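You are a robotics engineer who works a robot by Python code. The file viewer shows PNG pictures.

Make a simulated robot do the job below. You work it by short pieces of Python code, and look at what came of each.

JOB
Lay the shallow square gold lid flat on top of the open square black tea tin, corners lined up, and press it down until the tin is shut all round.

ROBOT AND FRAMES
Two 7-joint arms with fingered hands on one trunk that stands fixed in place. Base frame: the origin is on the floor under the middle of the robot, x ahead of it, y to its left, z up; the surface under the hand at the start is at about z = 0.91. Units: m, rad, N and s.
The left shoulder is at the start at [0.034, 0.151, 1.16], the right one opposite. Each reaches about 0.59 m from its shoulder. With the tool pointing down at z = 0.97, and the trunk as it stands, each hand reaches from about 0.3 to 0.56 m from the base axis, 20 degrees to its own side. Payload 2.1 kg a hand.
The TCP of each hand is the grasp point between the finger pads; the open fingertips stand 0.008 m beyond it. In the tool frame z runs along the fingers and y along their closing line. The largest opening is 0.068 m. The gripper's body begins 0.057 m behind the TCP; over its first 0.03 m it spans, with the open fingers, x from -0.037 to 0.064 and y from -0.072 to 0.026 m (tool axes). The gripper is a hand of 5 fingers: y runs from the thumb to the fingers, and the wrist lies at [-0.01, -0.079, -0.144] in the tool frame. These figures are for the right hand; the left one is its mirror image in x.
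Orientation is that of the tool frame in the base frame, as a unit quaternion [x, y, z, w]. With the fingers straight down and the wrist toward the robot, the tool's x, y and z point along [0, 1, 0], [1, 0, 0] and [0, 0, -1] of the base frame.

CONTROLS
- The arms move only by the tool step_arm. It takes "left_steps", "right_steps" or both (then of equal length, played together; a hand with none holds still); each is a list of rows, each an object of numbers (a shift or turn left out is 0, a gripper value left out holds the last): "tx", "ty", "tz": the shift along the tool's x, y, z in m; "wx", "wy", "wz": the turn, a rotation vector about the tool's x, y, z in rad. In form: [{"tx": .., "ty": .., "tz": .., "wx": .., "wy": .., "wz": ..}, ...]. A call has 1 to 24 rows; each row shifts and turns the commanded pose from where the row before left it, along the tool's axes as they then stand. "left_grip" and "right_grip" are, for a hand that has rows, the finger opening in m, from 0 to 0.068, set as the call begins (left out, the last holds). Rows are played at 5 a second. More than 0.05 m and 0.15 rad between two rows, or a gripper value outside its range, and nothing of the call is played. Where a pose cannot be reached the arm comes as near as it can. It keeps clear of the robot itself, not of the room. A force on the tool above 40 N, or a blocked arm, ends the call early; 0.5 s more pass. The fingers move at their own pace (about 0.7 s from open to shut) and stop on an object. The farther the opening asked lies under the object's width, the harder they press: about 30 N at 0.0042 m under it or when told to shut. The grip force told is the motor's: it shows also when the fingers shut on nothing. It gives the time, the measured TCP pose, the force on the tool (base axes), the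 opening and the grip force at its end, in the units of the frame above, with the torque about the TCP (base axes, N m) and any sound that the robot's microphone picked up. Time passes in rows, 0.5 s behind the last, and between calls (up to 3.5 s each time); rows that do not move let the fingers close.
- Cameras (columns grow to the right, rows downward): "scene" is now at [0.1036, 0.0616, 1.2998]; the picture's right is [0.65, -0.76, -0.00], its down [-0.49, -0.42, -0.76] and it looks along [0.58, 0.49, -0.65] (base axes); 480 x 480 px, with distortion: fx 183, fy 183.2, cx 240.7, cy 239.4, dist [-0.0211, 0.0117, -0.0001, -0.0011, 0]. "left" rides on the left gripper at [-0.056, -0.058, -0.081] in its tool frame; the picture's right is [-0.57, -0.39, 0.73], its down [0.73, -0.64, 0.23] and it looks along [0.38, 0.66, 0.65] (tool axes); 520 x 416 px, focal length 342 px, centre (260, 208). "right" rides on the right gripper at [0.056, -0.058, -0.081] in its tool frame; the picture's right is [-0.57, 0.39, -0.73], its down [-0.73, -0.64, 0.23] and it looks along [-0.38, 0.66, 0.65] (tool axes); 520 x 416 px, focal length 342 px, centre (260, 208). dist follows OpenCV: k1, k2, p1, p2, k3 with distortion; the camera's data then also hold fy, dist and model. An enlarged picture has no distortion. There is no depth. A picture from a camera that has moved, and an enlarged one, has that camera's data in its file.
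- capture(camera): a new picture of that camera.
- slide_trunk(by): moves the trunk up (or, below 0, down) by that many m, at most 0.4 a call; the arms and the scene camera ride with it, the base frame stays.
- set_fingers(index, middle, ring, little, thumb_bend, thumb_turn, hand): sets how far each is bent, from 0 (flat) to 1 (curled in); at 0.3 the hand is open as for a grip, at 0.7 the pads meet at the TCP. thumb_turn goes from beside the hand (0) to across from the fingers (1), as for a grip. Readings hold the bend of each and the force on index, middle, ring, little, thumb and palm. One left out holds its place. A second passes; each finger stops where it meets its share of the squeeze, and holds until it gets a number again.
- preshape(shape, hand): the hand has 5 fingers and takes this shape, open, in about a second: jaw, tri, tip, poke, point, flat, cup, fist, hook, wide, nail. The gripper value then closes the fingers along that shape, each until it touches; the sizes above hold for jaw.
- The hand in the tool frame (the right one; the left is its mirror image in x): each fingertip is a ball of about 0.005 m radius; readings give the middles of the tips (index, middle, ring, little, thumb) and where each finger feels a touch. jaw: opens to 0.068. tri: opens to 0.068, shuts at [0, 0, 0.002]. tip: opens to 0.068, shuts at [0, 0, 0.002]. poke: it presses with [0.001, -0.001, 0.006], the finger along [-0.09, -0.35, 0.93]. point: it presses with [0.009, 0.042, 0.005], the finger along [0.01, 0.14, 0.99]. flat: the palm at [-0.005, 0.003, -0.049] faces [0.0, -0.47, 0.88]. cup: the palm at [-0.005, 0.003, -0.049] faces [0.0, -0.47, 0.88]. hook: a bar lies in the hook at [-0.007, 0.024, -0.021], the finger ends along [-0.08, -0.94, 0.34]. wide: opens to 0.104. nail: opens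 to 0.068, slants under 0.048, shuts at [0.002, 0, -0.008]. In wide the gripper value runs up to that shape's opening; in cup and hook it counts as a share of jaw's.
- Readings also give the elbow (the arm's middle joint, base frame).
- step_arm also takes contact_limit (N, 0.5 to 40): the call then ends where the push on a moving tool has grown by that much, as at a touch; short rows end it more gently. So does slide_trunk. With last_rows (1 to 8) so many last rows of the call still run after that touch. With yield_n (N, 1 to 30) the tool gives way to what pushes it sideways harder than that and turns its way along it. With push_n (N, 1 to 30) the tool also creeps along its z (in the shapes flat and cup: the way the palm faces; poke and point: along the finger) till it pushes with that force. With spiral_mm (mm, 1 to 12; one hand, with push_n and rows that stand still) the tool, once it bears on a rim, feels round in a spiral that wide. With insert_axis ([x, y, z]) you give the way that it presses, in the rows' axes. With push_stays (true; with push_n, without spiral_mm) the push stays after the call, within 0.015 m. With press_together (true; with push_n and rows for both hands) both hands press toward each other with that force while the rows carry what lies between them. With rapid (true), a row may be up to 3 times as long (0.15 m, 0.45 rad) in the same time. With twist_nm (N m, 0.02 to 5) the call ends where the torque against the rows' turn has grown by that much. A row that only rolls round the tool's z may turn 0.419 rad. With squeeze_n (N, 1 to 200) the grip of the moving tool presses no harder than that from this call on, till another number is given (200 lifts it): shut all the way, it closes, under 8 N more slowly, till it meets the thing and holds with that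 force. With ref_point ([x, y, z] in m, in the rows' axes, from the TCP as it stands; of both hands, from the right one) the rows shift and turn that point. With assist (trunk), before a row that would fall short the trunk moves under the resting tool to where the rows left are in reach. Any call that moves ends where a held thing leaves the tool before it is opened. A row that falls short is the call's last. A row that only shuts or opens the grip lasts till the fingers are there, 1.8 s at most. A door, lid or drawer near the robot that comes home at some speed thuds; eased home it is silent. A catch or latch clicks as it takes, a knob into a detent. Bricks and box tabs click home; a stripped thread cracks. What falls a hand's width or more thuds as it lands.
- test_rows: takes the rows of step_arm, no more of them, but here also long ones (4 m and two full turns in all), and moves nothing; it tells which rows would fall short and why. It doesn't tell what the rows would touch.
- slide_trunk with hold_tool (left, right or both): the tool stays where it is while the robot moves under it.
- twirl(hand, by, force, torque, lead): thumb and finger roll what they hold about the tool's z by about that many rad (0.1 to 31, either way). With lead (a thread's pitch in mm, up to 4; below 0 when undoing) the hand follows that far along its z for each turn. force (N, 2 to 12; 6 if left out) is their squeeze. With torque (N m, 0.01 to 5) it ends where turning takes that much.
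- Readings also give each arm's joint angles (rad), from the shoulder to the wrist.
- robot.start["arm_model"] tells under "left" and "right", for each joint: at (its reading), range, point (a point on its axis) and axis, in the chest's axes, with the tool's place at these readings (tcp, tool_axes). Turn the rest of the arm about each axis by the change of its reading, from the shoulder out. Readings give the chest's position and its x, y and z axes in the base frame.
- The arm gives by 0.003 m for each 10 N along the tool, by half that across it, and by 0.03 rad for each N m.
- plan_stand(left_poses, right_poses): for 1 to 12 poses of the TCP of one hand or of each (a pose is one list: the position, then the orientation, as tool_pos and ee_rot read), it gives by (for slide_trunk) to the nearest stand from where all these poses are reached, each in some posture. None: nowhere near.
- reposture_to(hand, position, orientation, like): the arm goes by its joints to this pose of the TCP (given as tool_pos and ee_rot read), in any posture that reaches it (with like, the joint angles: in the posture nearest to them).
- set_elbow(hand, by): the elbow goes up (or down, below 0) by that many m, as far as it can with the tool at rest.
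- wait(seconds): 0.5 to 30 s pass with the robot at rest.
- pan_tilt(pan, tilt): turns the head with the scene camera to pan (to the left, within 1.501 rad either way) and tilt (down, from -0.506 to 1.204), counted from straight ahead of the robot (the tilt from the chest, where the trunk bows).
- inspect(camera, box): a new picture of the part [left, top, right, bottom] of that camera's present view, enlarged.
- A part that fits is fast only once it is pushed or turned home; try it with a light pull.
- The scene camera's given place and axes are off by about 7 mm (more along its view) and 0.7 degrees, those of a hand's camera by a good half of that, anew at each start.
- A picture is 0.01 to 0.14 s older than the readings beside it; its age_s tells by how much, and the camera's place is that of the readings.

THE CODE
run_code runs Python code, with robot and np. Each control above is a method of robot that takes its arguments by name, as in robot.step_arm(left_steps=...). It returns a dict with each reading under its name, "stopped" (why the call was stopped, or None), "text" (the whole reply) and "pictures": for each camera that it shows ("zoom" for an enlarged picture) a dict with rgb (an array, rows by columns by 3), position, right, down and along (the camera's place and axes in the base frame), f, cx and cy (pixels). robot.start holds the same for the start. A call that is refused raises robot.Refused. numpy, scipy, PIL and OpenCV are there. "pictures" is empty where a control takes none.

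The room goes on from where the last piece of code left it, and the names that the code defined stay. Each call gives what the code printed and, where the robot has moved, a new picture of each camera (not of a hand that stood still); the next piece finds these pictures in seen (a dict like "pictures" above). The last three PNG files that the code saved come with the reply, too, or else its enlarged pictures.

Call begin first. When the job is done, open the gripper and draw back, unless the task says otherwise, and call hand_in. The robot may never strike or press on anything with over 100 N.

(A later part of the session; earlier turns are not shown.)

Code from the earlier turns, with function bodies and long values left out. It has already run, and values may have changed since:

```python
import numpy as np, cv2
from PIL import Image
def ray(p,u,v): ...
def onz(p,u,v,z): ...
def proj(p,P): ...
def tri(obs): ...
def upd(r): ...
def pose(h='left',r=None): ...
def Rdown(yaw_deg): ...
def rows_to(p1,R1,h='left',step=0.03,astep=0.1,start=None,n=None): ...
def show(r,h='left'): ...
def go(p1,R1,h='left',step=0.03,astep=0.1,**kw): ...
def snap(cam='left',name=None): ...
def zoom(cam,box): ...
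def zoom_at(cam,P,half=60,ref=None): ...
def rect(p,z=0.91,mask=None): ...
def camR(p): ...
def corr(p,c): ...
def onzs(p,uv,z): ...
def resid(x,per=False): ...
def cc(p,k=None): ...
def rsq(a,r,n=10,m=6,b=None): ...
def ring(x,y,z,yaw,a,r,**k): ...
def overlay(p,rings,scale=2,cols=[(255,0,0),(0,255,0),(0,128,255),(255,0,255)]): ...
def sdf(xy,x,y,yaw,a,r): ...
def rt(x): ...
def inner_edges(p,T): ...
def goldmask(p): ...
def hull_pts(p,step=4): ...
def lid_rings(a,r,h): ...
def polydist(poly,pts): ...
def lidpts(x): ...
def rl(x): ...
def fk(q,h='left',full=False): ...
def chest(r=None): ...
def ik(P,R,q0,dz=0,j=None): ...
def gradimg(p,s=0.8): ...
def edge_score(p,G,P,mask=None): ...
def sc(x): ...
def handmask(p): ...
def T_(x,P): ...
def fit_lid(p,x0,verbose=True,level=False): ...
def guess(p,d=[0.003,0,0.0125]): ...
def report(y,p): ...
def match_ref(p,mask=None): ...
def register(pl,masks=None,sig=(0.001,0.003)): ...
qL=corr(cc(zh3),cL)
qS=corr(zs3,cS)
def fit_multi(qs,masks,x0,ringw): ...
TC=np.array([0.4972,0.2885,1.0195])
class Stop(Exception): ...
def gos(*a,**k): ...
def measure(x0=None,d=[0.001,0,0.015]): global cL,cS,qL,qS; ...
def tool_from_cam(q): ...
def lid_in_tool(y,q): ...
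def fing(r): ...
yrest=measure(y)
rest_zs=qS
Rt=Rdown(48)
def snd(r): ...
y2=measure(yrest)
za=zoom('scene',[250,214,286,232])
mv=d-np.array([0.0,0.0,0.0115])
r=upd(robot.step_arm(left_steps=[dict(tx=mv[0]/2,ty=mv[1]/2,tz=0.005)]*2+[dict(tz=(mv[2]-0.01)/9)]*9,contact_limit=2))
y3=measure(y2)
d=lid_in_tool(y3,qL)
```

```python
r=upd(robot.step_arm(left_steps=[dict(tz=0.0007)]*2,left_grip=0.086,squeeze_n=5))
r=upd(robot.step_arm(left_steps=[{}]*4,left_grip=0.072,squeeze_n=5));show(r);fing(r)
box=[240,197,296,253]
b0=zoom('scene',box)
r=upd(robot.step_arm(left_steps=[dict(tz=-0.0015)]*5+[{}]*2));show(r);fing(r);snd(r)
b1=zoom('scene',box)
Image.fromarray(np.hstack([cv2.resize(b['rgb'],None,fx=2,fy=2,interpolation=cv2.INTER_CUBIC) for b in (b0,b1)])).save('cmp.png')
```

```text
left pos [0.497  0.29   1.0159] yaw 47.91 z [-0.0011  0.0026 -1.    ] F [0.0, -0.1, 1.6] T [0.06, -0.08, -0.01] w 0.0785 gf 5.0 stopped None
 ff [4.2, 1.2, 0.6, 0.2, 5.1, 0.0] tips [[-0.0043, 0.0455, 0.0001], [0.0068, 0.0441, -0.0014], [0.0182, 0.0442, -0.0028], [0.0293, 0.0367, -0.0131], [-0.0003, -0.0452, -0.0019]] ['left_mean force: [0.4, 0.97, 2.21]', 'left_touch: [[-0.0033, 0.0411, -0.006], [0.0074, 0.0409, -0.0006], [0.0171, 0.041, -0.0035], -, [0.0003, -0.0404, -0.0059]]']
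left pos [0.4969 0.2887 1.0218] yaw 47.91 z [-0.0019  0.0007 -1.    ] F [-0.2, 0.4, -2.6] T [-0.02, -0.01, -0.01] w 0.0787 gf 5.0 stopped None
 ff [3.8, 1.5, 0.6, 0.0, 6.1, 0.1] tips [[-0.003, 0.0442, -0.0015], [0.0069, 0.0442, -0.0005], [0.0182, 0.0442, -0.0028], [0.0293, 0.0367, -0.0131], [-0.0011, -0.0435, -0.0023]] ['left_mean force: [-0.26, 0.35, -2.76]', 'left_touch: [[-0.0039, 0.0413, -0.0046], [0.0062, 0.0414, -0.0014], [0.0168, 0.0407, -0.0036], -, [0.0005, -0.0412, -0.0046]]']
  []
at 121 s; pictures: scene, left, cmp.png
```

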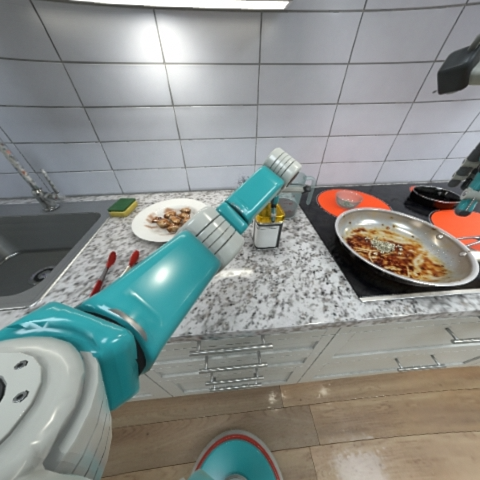

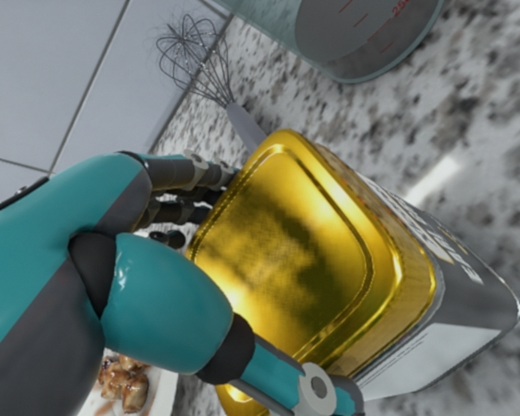

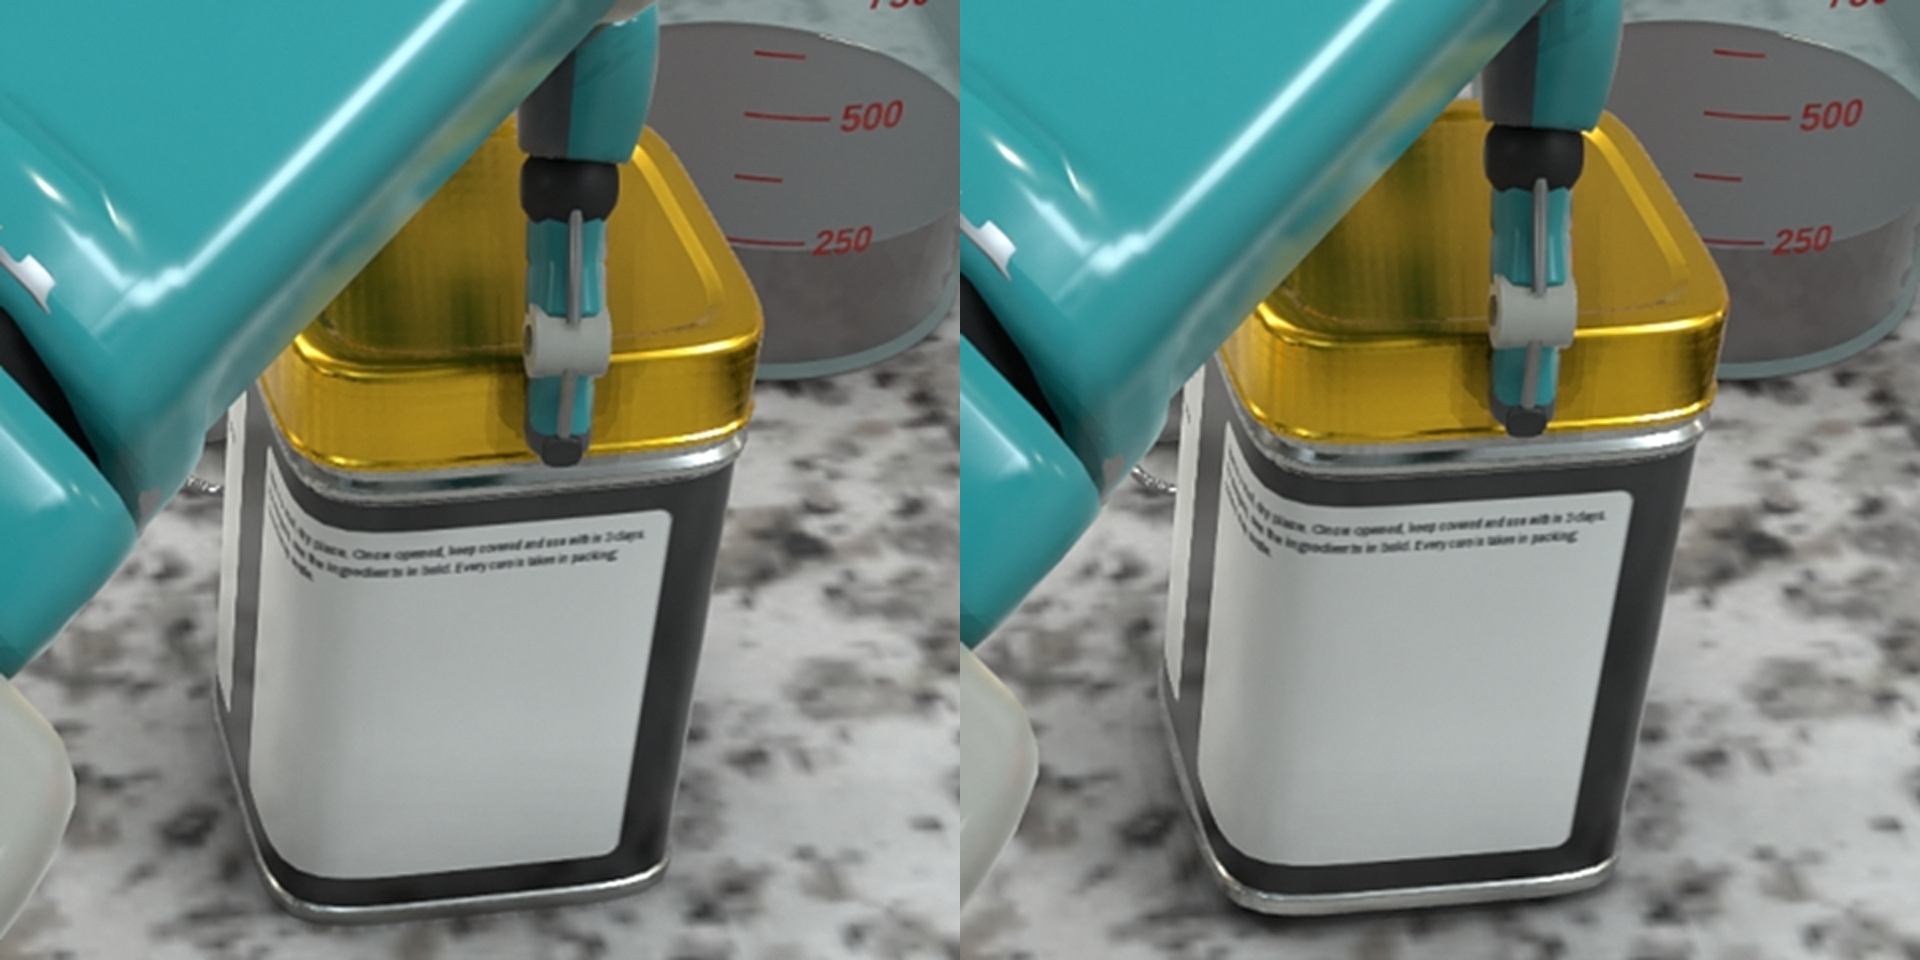

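```python
r=upd(robot.step_arm(left_steps=[dict(tz=0.0015)]*4+[dict(tz=0.001)]*3,contact_limit=5));show(r);fing(r);snd(r)
r=upd(robot.step_arm(left_steps=[{}]*4,left_grip=0.096));show(r);fing(r);snd(r)
r=upd(robot.step_arm(left_steps=[dict(tz=-0.008)]*6));show(r)
y4=measure(y3);d=lid_in_tool(y4,qL)
b2=zoom('scene',box)
Image.fromarray(np.hstack([cv2.resize(b['rgb'],None,fx=2,fy=2,interpolation=cv2.INTER_CUBIC) for b in (b0,b2)])).save('cmp.png')
```

```text
left pos [0.4973 0.2899 1.0171] yaw 47.91 z [-0.0011  0.0026 -1.    ] F [0.0, -0.1, 1.6] T [0.05, -0.01, 0.04] w 0.0796 gf 5.0 stopped stopped in row 7 (left hand): the force on the tool changed by as much as was asked; the commanded pose now lies on the row's line, as far along as the tool got
 ff [3.1, 1.4, 0.9, 0.0, 5.4, 0.0] tips [[-0.0032, 0.0435, -0.0009], [0.0083, 0.0438, -0.0009], [0.0181, 0.0432, -0.0015], [0.0293, 0.0367, -0.0131], [-0.0006, -0.045, -0.0019]] ['left_touch: [[-0.0045, 0.0396, -0.0056], [0.0083, 0.0398, -0.0009], [0.0166, 0.0393, -0.003], -, [-0.0001, -0.0415, -0.0047]]']
  ["stopped in row 7 (left hand): the force on the tool changed by as much as was asked; the commanded pose now lies on the row's line, as far along as the tool got"]
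left pos [0.4974 0.2901 1.0166] yaw 47.91 z [-0.0019  0.0007 -1.    ] F [-0.3, -0.5, -0.1] T [-0.01, 0.0, 0.02] w 0.0965 gf 0.2 stopped None
 ff [0.1, 0.1, 0.0, 0.0, 0.0, 0.0] tips [[-0.0035, 0.0534, -0.0077], [0.0065, 0.0513, -0.0056], [0.0185, 0.0534, -0.0078], [0.0286, 0.0489, -0.0233], [0.0005, -0.0537, -0.0066]] ['left_mean force: [-0.17, -0.22, 0.5]']
  []
left pos [0.4967 0.2878 1.0656] yaw 47.91 z [-0.0019  0.0007 -1.    ] F [0.0, -0.5, 0.0] T [-0.04, -0.01, -0.01] w 0.0965 gf 0.0 stopped None
reg n [651] c mm/mrad [ 1.1  0.5  0.1  1.6 -0.2  1.2] med 0.283280605002462
reg n [1449] c mm/mrad [ 1.4  1.2 14.8 -1.   3.8  6.4] med 0.26167563622201434
sil offset in tin axes (fwd,left,up) mm [ -1.1   0.6 -14.3] rot deg [ 0.06 -0.62  0.5 ] med 0.6
all offset in tin axes (fwd,left,up) mm [ -0.9   0.5 -14.2] rot deg [ 0.2  -0.74  0.33] med 0.76
 lid in tool [0.0005 0.     0.0603] up in tool [-0.0018 -0.0137 -0.9999] x in tool [ 0.0074  0.9999 -0.0137] | world up [-0.006  -0.0121  0.9999] yaw 48.329225683035766
by camera: lid in tool [0.0002 0.0004 0.0598] up [-0.0018 -0.014  -0.9999] fwd [ 0.0054  0.9999 -0.014 ]
at 126 s; pictures: scene, left, o.png, cmp.png
```

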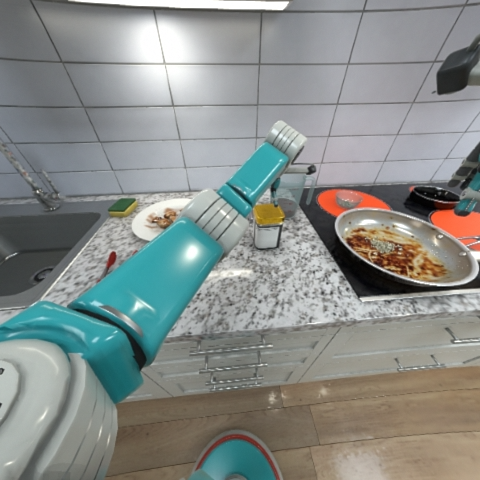

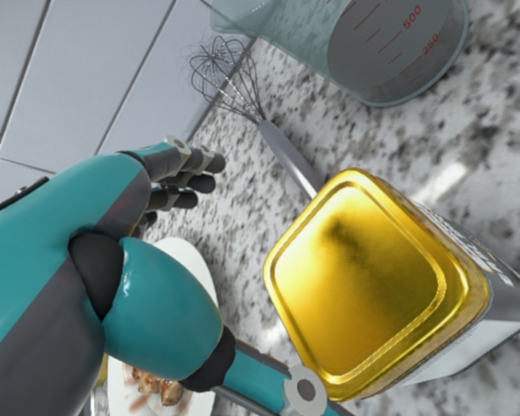

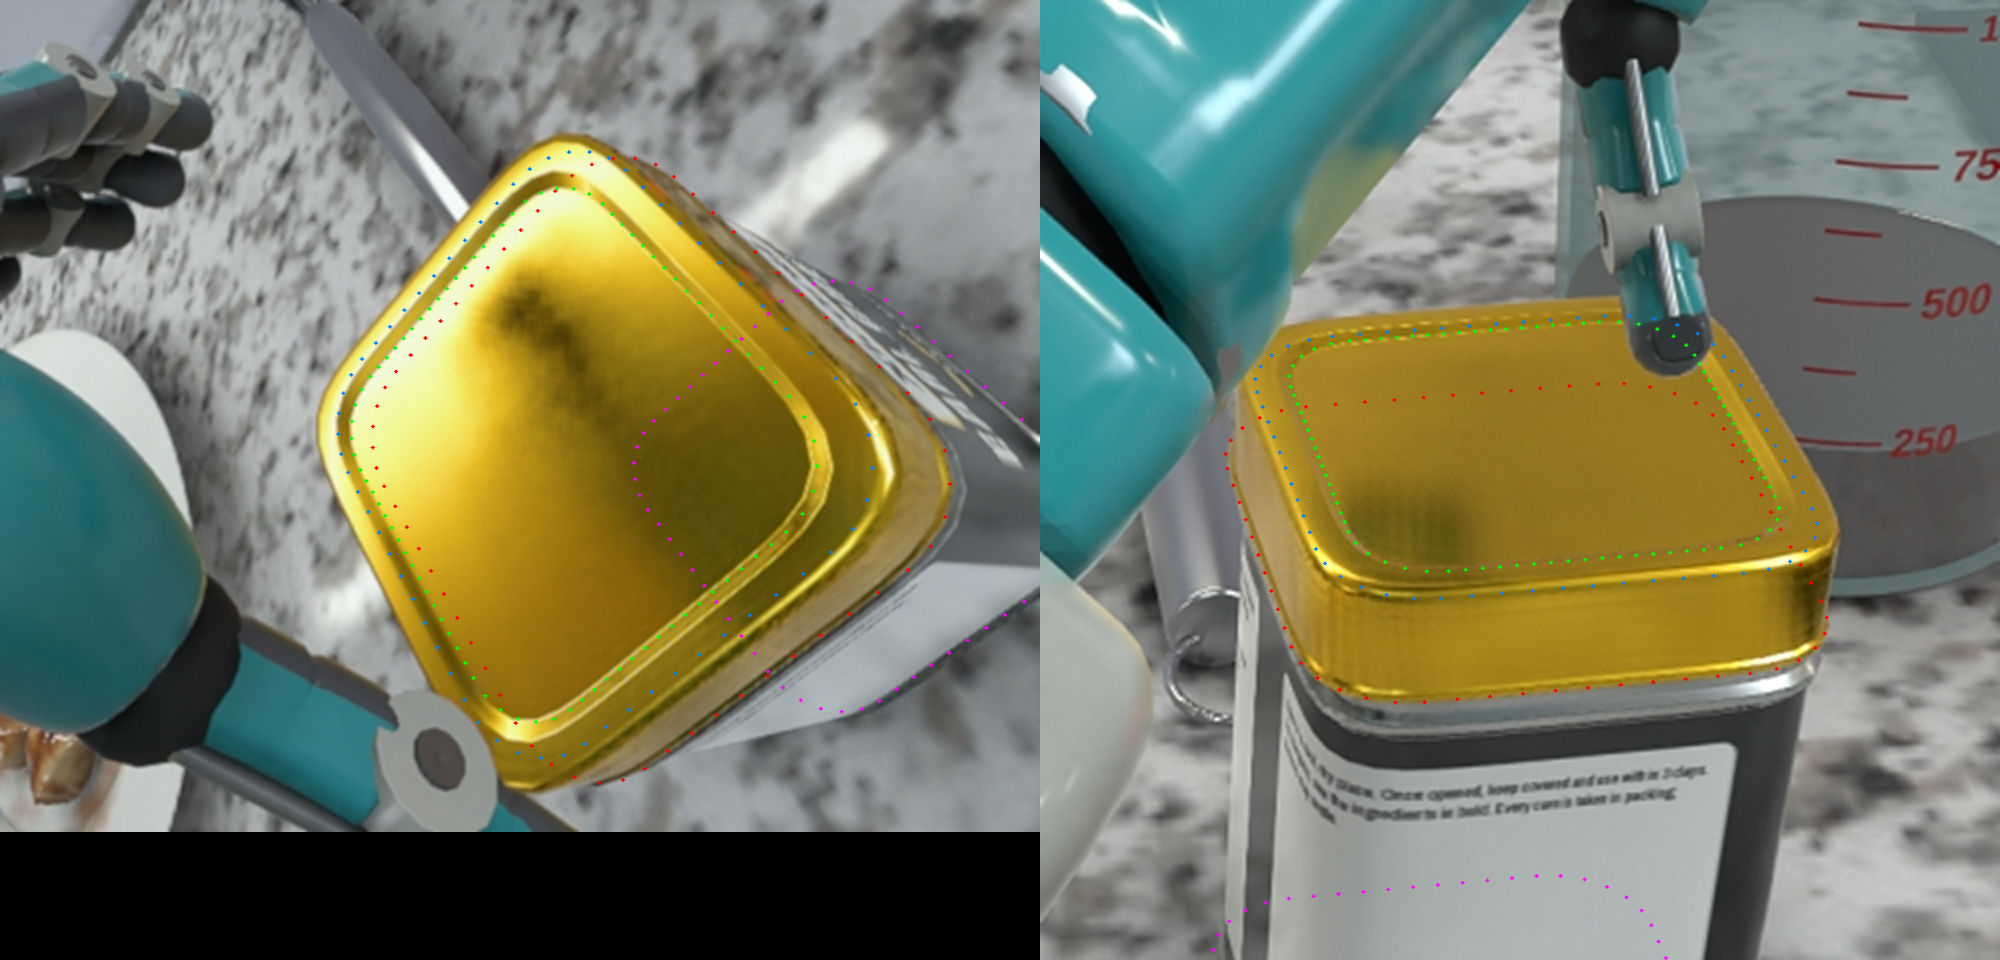

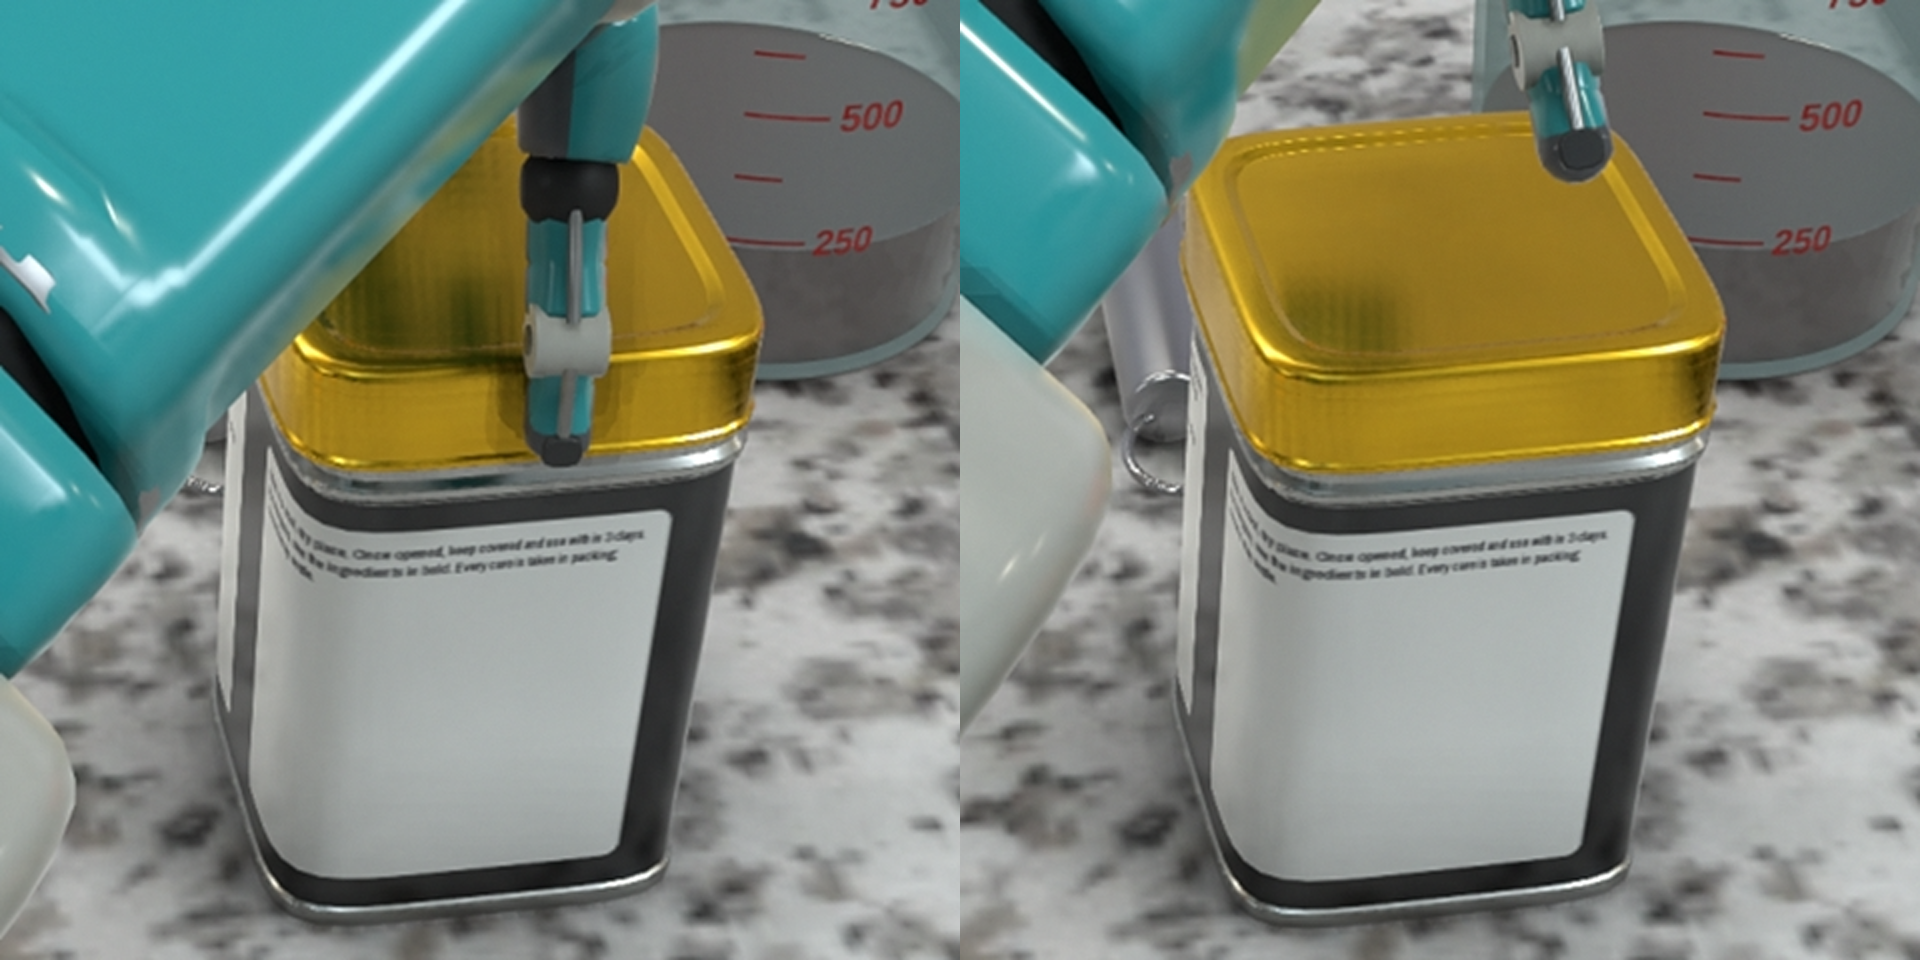

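```python
r=upd(robot.preshape(shape='jaw',hand='left'))
r=upd(robot.step_arm(left_steps=[{}]*3,left_grip=0.034,squeeze_n=200));fing(r)
for off in (0.014,-0.018):
    C=y4[:3]+Rt.apply([off,0,0])
    r=gos([C[0],C[1],1.046],Rt,step=0.007)
    r=upd(robot.step_arm(left_steps=[dict(tz=0.0015)]*12,contact_limit=3));show(r)
    if not r['stopped']: print('no touch');break
    r=upd(robot.step_arm(left_steps=[dict(tz=0.001)]*9+[{}]*3,contact_limit=28));show(r);fing(r);snd(r)
    zf=zoom('scene',box)
    r=upd(robot.step_arm(left_steps=[dict(tz=-0.003)]*4+[dict(tz=-0.005)]*2));show(r)
```

```text
ff [0.0, 0.0, 0.1, 0.1, 0.0, 0.0] tips [[-0.0043, 0.0215, 0.0015], [0.0071, 0.0205, 0.0028], [0.0174, 0.0223, 0.0005], [0.0275, 0.0231, -0.0086], [0.0008, -0.0204, 0.0019]] ['left_mean force: [0.1, -0.09, 0.03]']
left pos [0.4832 0.2986 1.0453] yaw 47.91 z [-0.0019  0.0007 -1.    ] F [-0.6, -0.1, 0.4] T [-0.01, 0.0, 0.02] w 0.0329 gf 0.1 stopped None
left pos [0.4855 0.2998 1.034 ] yaw 47.91 z [-0.0019  0.0007 -1.    ] F [0.3, 0.6, 1.1] T [-0.04, -0.01, 0.03] w 0.0342 gf 0.1 stopped stopped in row 10 (left hand): the force on the tool changed by as much as was asked; the commanded pose now lies on the row's line, as far along as the tool got
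left pos [0.484  0.2986 1.0328] yaw 47.95 z [ 0.0089  0.0009 -1.    ] F [0.0, 1.3, 20.4] T [-0.14, 0.07, -0.01] w 0.0347 gf 0.1 stopped None
 ff [0.0, 7.5, 0.0, 0.1, 12.9, 0.1] tips [[-0.0048, 0.022, 0.0021], [0.0067, 0.0221, 0.0022], [0.0174, 0.0223, 0.0005], [0.0275, 0.0231, -0.0086], [0.0002, -0.0218, 0.0024]] ['left_mean force: [-0.4, 1.93, 20.8]', 'left_touch: [-, [0.0069, 0.0221, 0.0072], -, -, [-0.002, -0.0246, 0.0067]]']
  []
left pos [0.4856 0.2995 1.0458] yaw 48.06 z [ 0.0044  0.0004 -1.    ] F [1.1, 0.4, -0.5] T [-0.01, 0.0, 0.01] w 0.0339 gf 0.0 stopped None
left pos [0.512  0.2756 1.0463] yaw 48.16 z [ 0.0007  0.0019 -1.    ] F [-0.5, -0.2, -0.1] T [-0.01, -0.04, -0.03] w 0.0342 gf 0.0 stopped None
left pos [0.5112 0.2774 1.0329] yaw 48.16 z [ 0.0007  0.0019 -1.    ] F [-0.2, 0.7, -0.2] T [0.01, 0.0, 0.02] w 0.0345 gf 0.1 stopped stopped in row 12 (left hand): the force on the tool changed by as much as was asked; the commanded pose now lies on the row's line, as far along as the tool got
left pos [0.51   0.2748 1.0344] yaw 48.06 z [ 0.0082 -0.001  -1.    ] F [4.7, 3.4, 23.0] T [-0.14, 0.14, -0.03] w 0.0342 gf 0.0 stopped None
 ff [0.1, 6.7, 0.0, 0.0, 15.8, 0.1] tips [[-0.0039, 0.0211, 0.0034], [0.0067, 0.0217, 0.0032], [0.0174, 0.0223, 0.0005], [0.0275, 0.0231, -0.0086], [-0.0003, -0.0227, 0.0029]] ['left_mean force: [3.48, 3.41, 21.93]', 'left_touch: [-, [0.007, 0.0211, 0.0085], -, -, [-0.0022, -0.0243, 0.0083]]']
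  []
left pos [0.5115 0.2749 1.0464] yaw 48.06 z [ 0.  0. -1.] F [0.1, 0.2, -0.1] T [0.0, -0.01, -0.02] w 0.0334 gf 0.0 stopped None
at 145 s; pictures: scene, left, 243_zoom.png, 248_zoom.png
```

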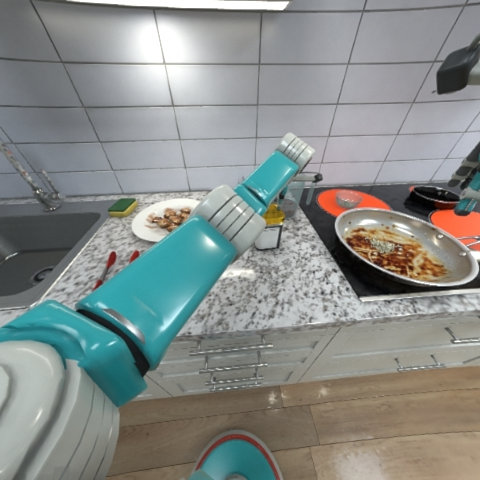

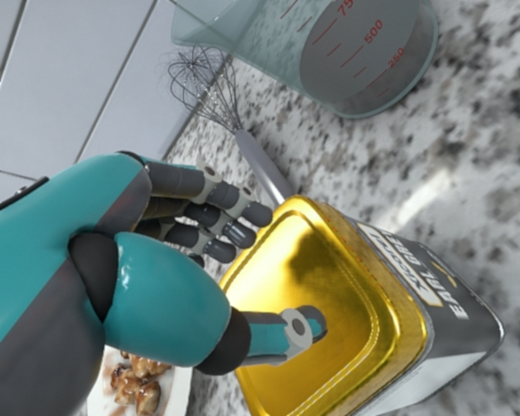

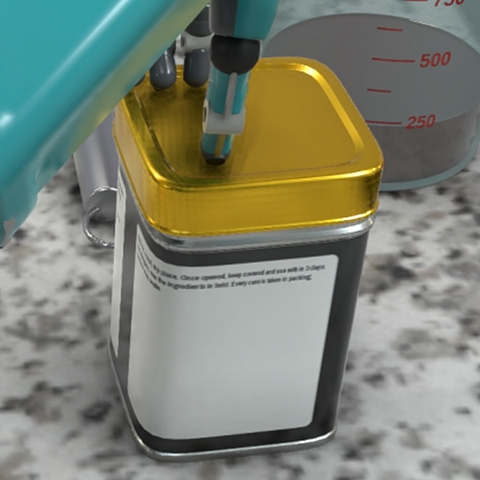

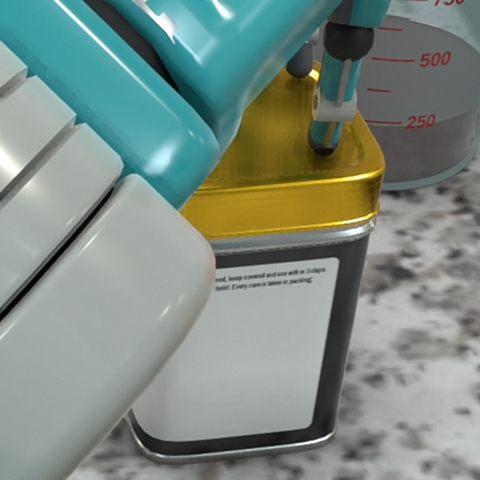

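```python
r=gos([0.495,0.28,1.09],Rt,step=0.012)
r=upd(robot.step_arm(left_steps=[{}]*2,left_grip=0.068))
print(robot.test_rows(left_steps=rows_to([0.33,0.38,1.12],Rdown(0),step=0.02,astep=0.08))['text'])
r=gos([0.33,0.38,1.12],Rdown(0),step=0.02,astep=0.08)
r=upd(robot.wait(seconds=2))
zf=zoom('scene',box)
zl=zoom_at('left',[0.497,0.2885,0.98],75)
s0=robot.start['pictures']['scene']['rgb'];s1=robot.capture(camera='scene')['pictures']['scene']['rgb']
Image.fromarray(np.hstack([zf['rgb'],np.pad(zl['rgb'],((0,64),(0,0),(0,0)))])).save('final.png')
Image.fromarray(np.vstack([cv2.resize(s[150:350,60:480],None,fx=2.5,fy=2.5,interpolation=cv2.INTER_CUBIC) for s in (s0,s1)])).save('cmp.png')
```

```text
left pos [0.4932 0.2801 1.0883] yaw 48.06 z [ 0.  0. -1.] F [-0.1, -0.3, 1.1] T [-0.02, 0.01, 0.01] w 0.0338 gf 0.0 stopped None
every row is in reach
left fingertips at the last pose, as now bent (base frame): [[0.368, 0.377, 1.119], [0.369, 0.388, 1.118], [0.369, 0.399, 1.121], [0.367, 0.41, 1.133], [0.291, 0.382, 1.12]]
left pos [0.3297 0.383  1.1211] yaw -0.32 z [ 0.0014  0.0014 -1.    ] F [0.5, 0.4, -0.4] T [0.04, 0.02, -0.02] w 0.063 gf 0.0 stopped None
at 157 s; pictures: scene, left, final.png, cmp.png
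```

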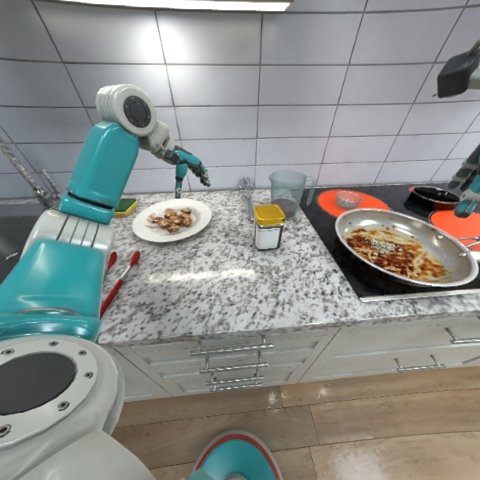

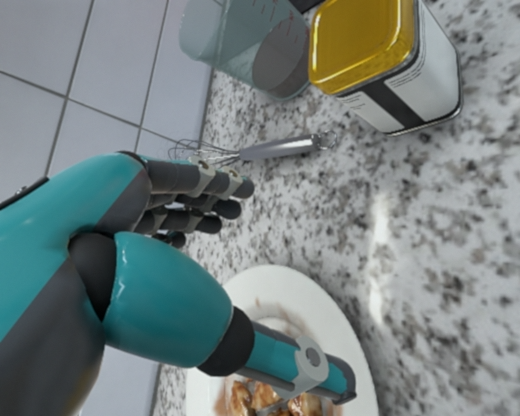

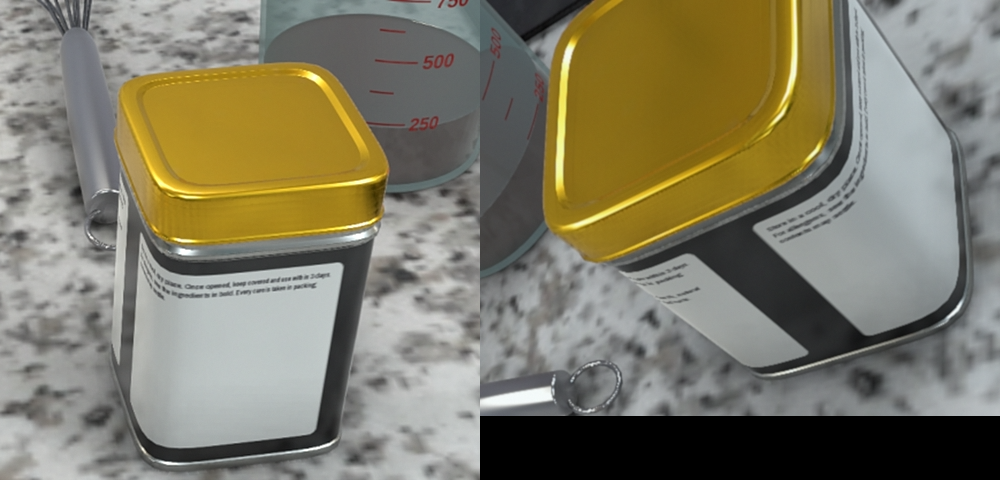

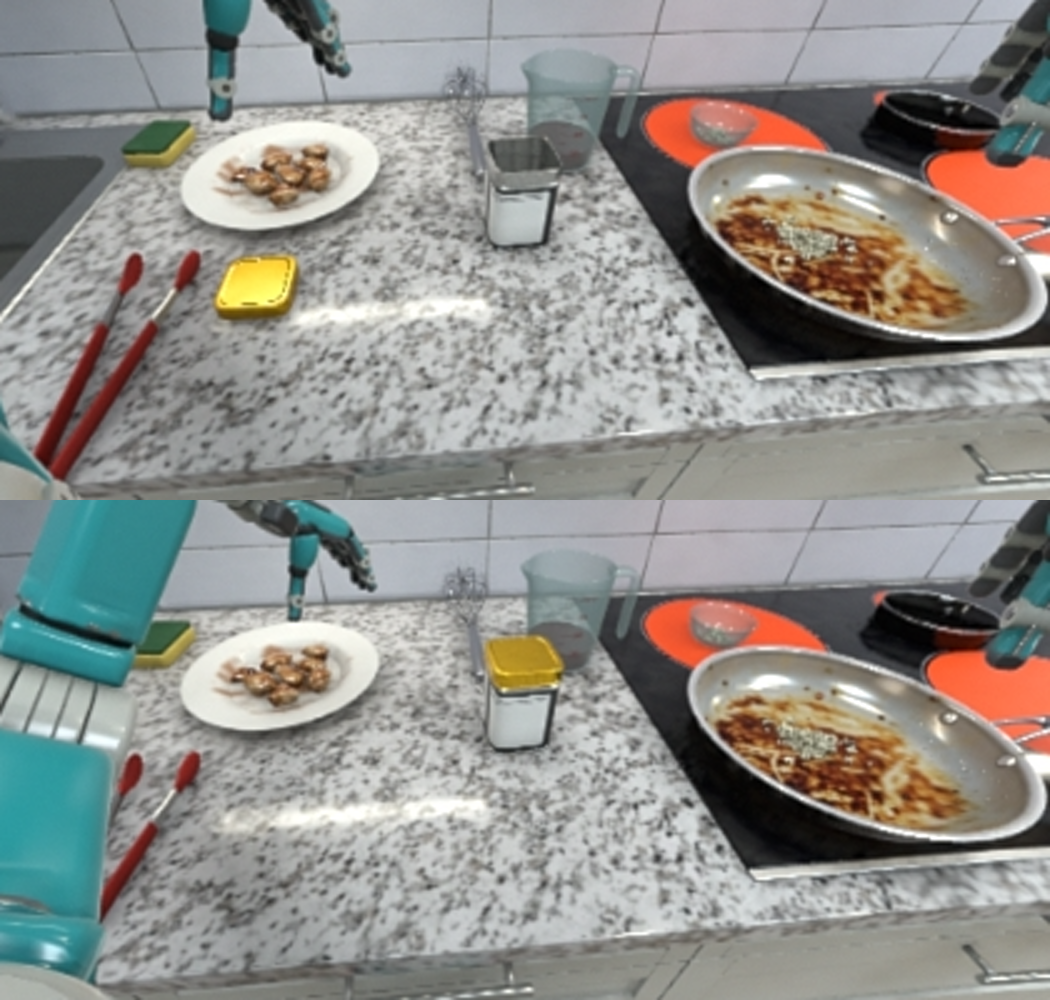

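Request:
hand_in()

```text
Handed in.
```

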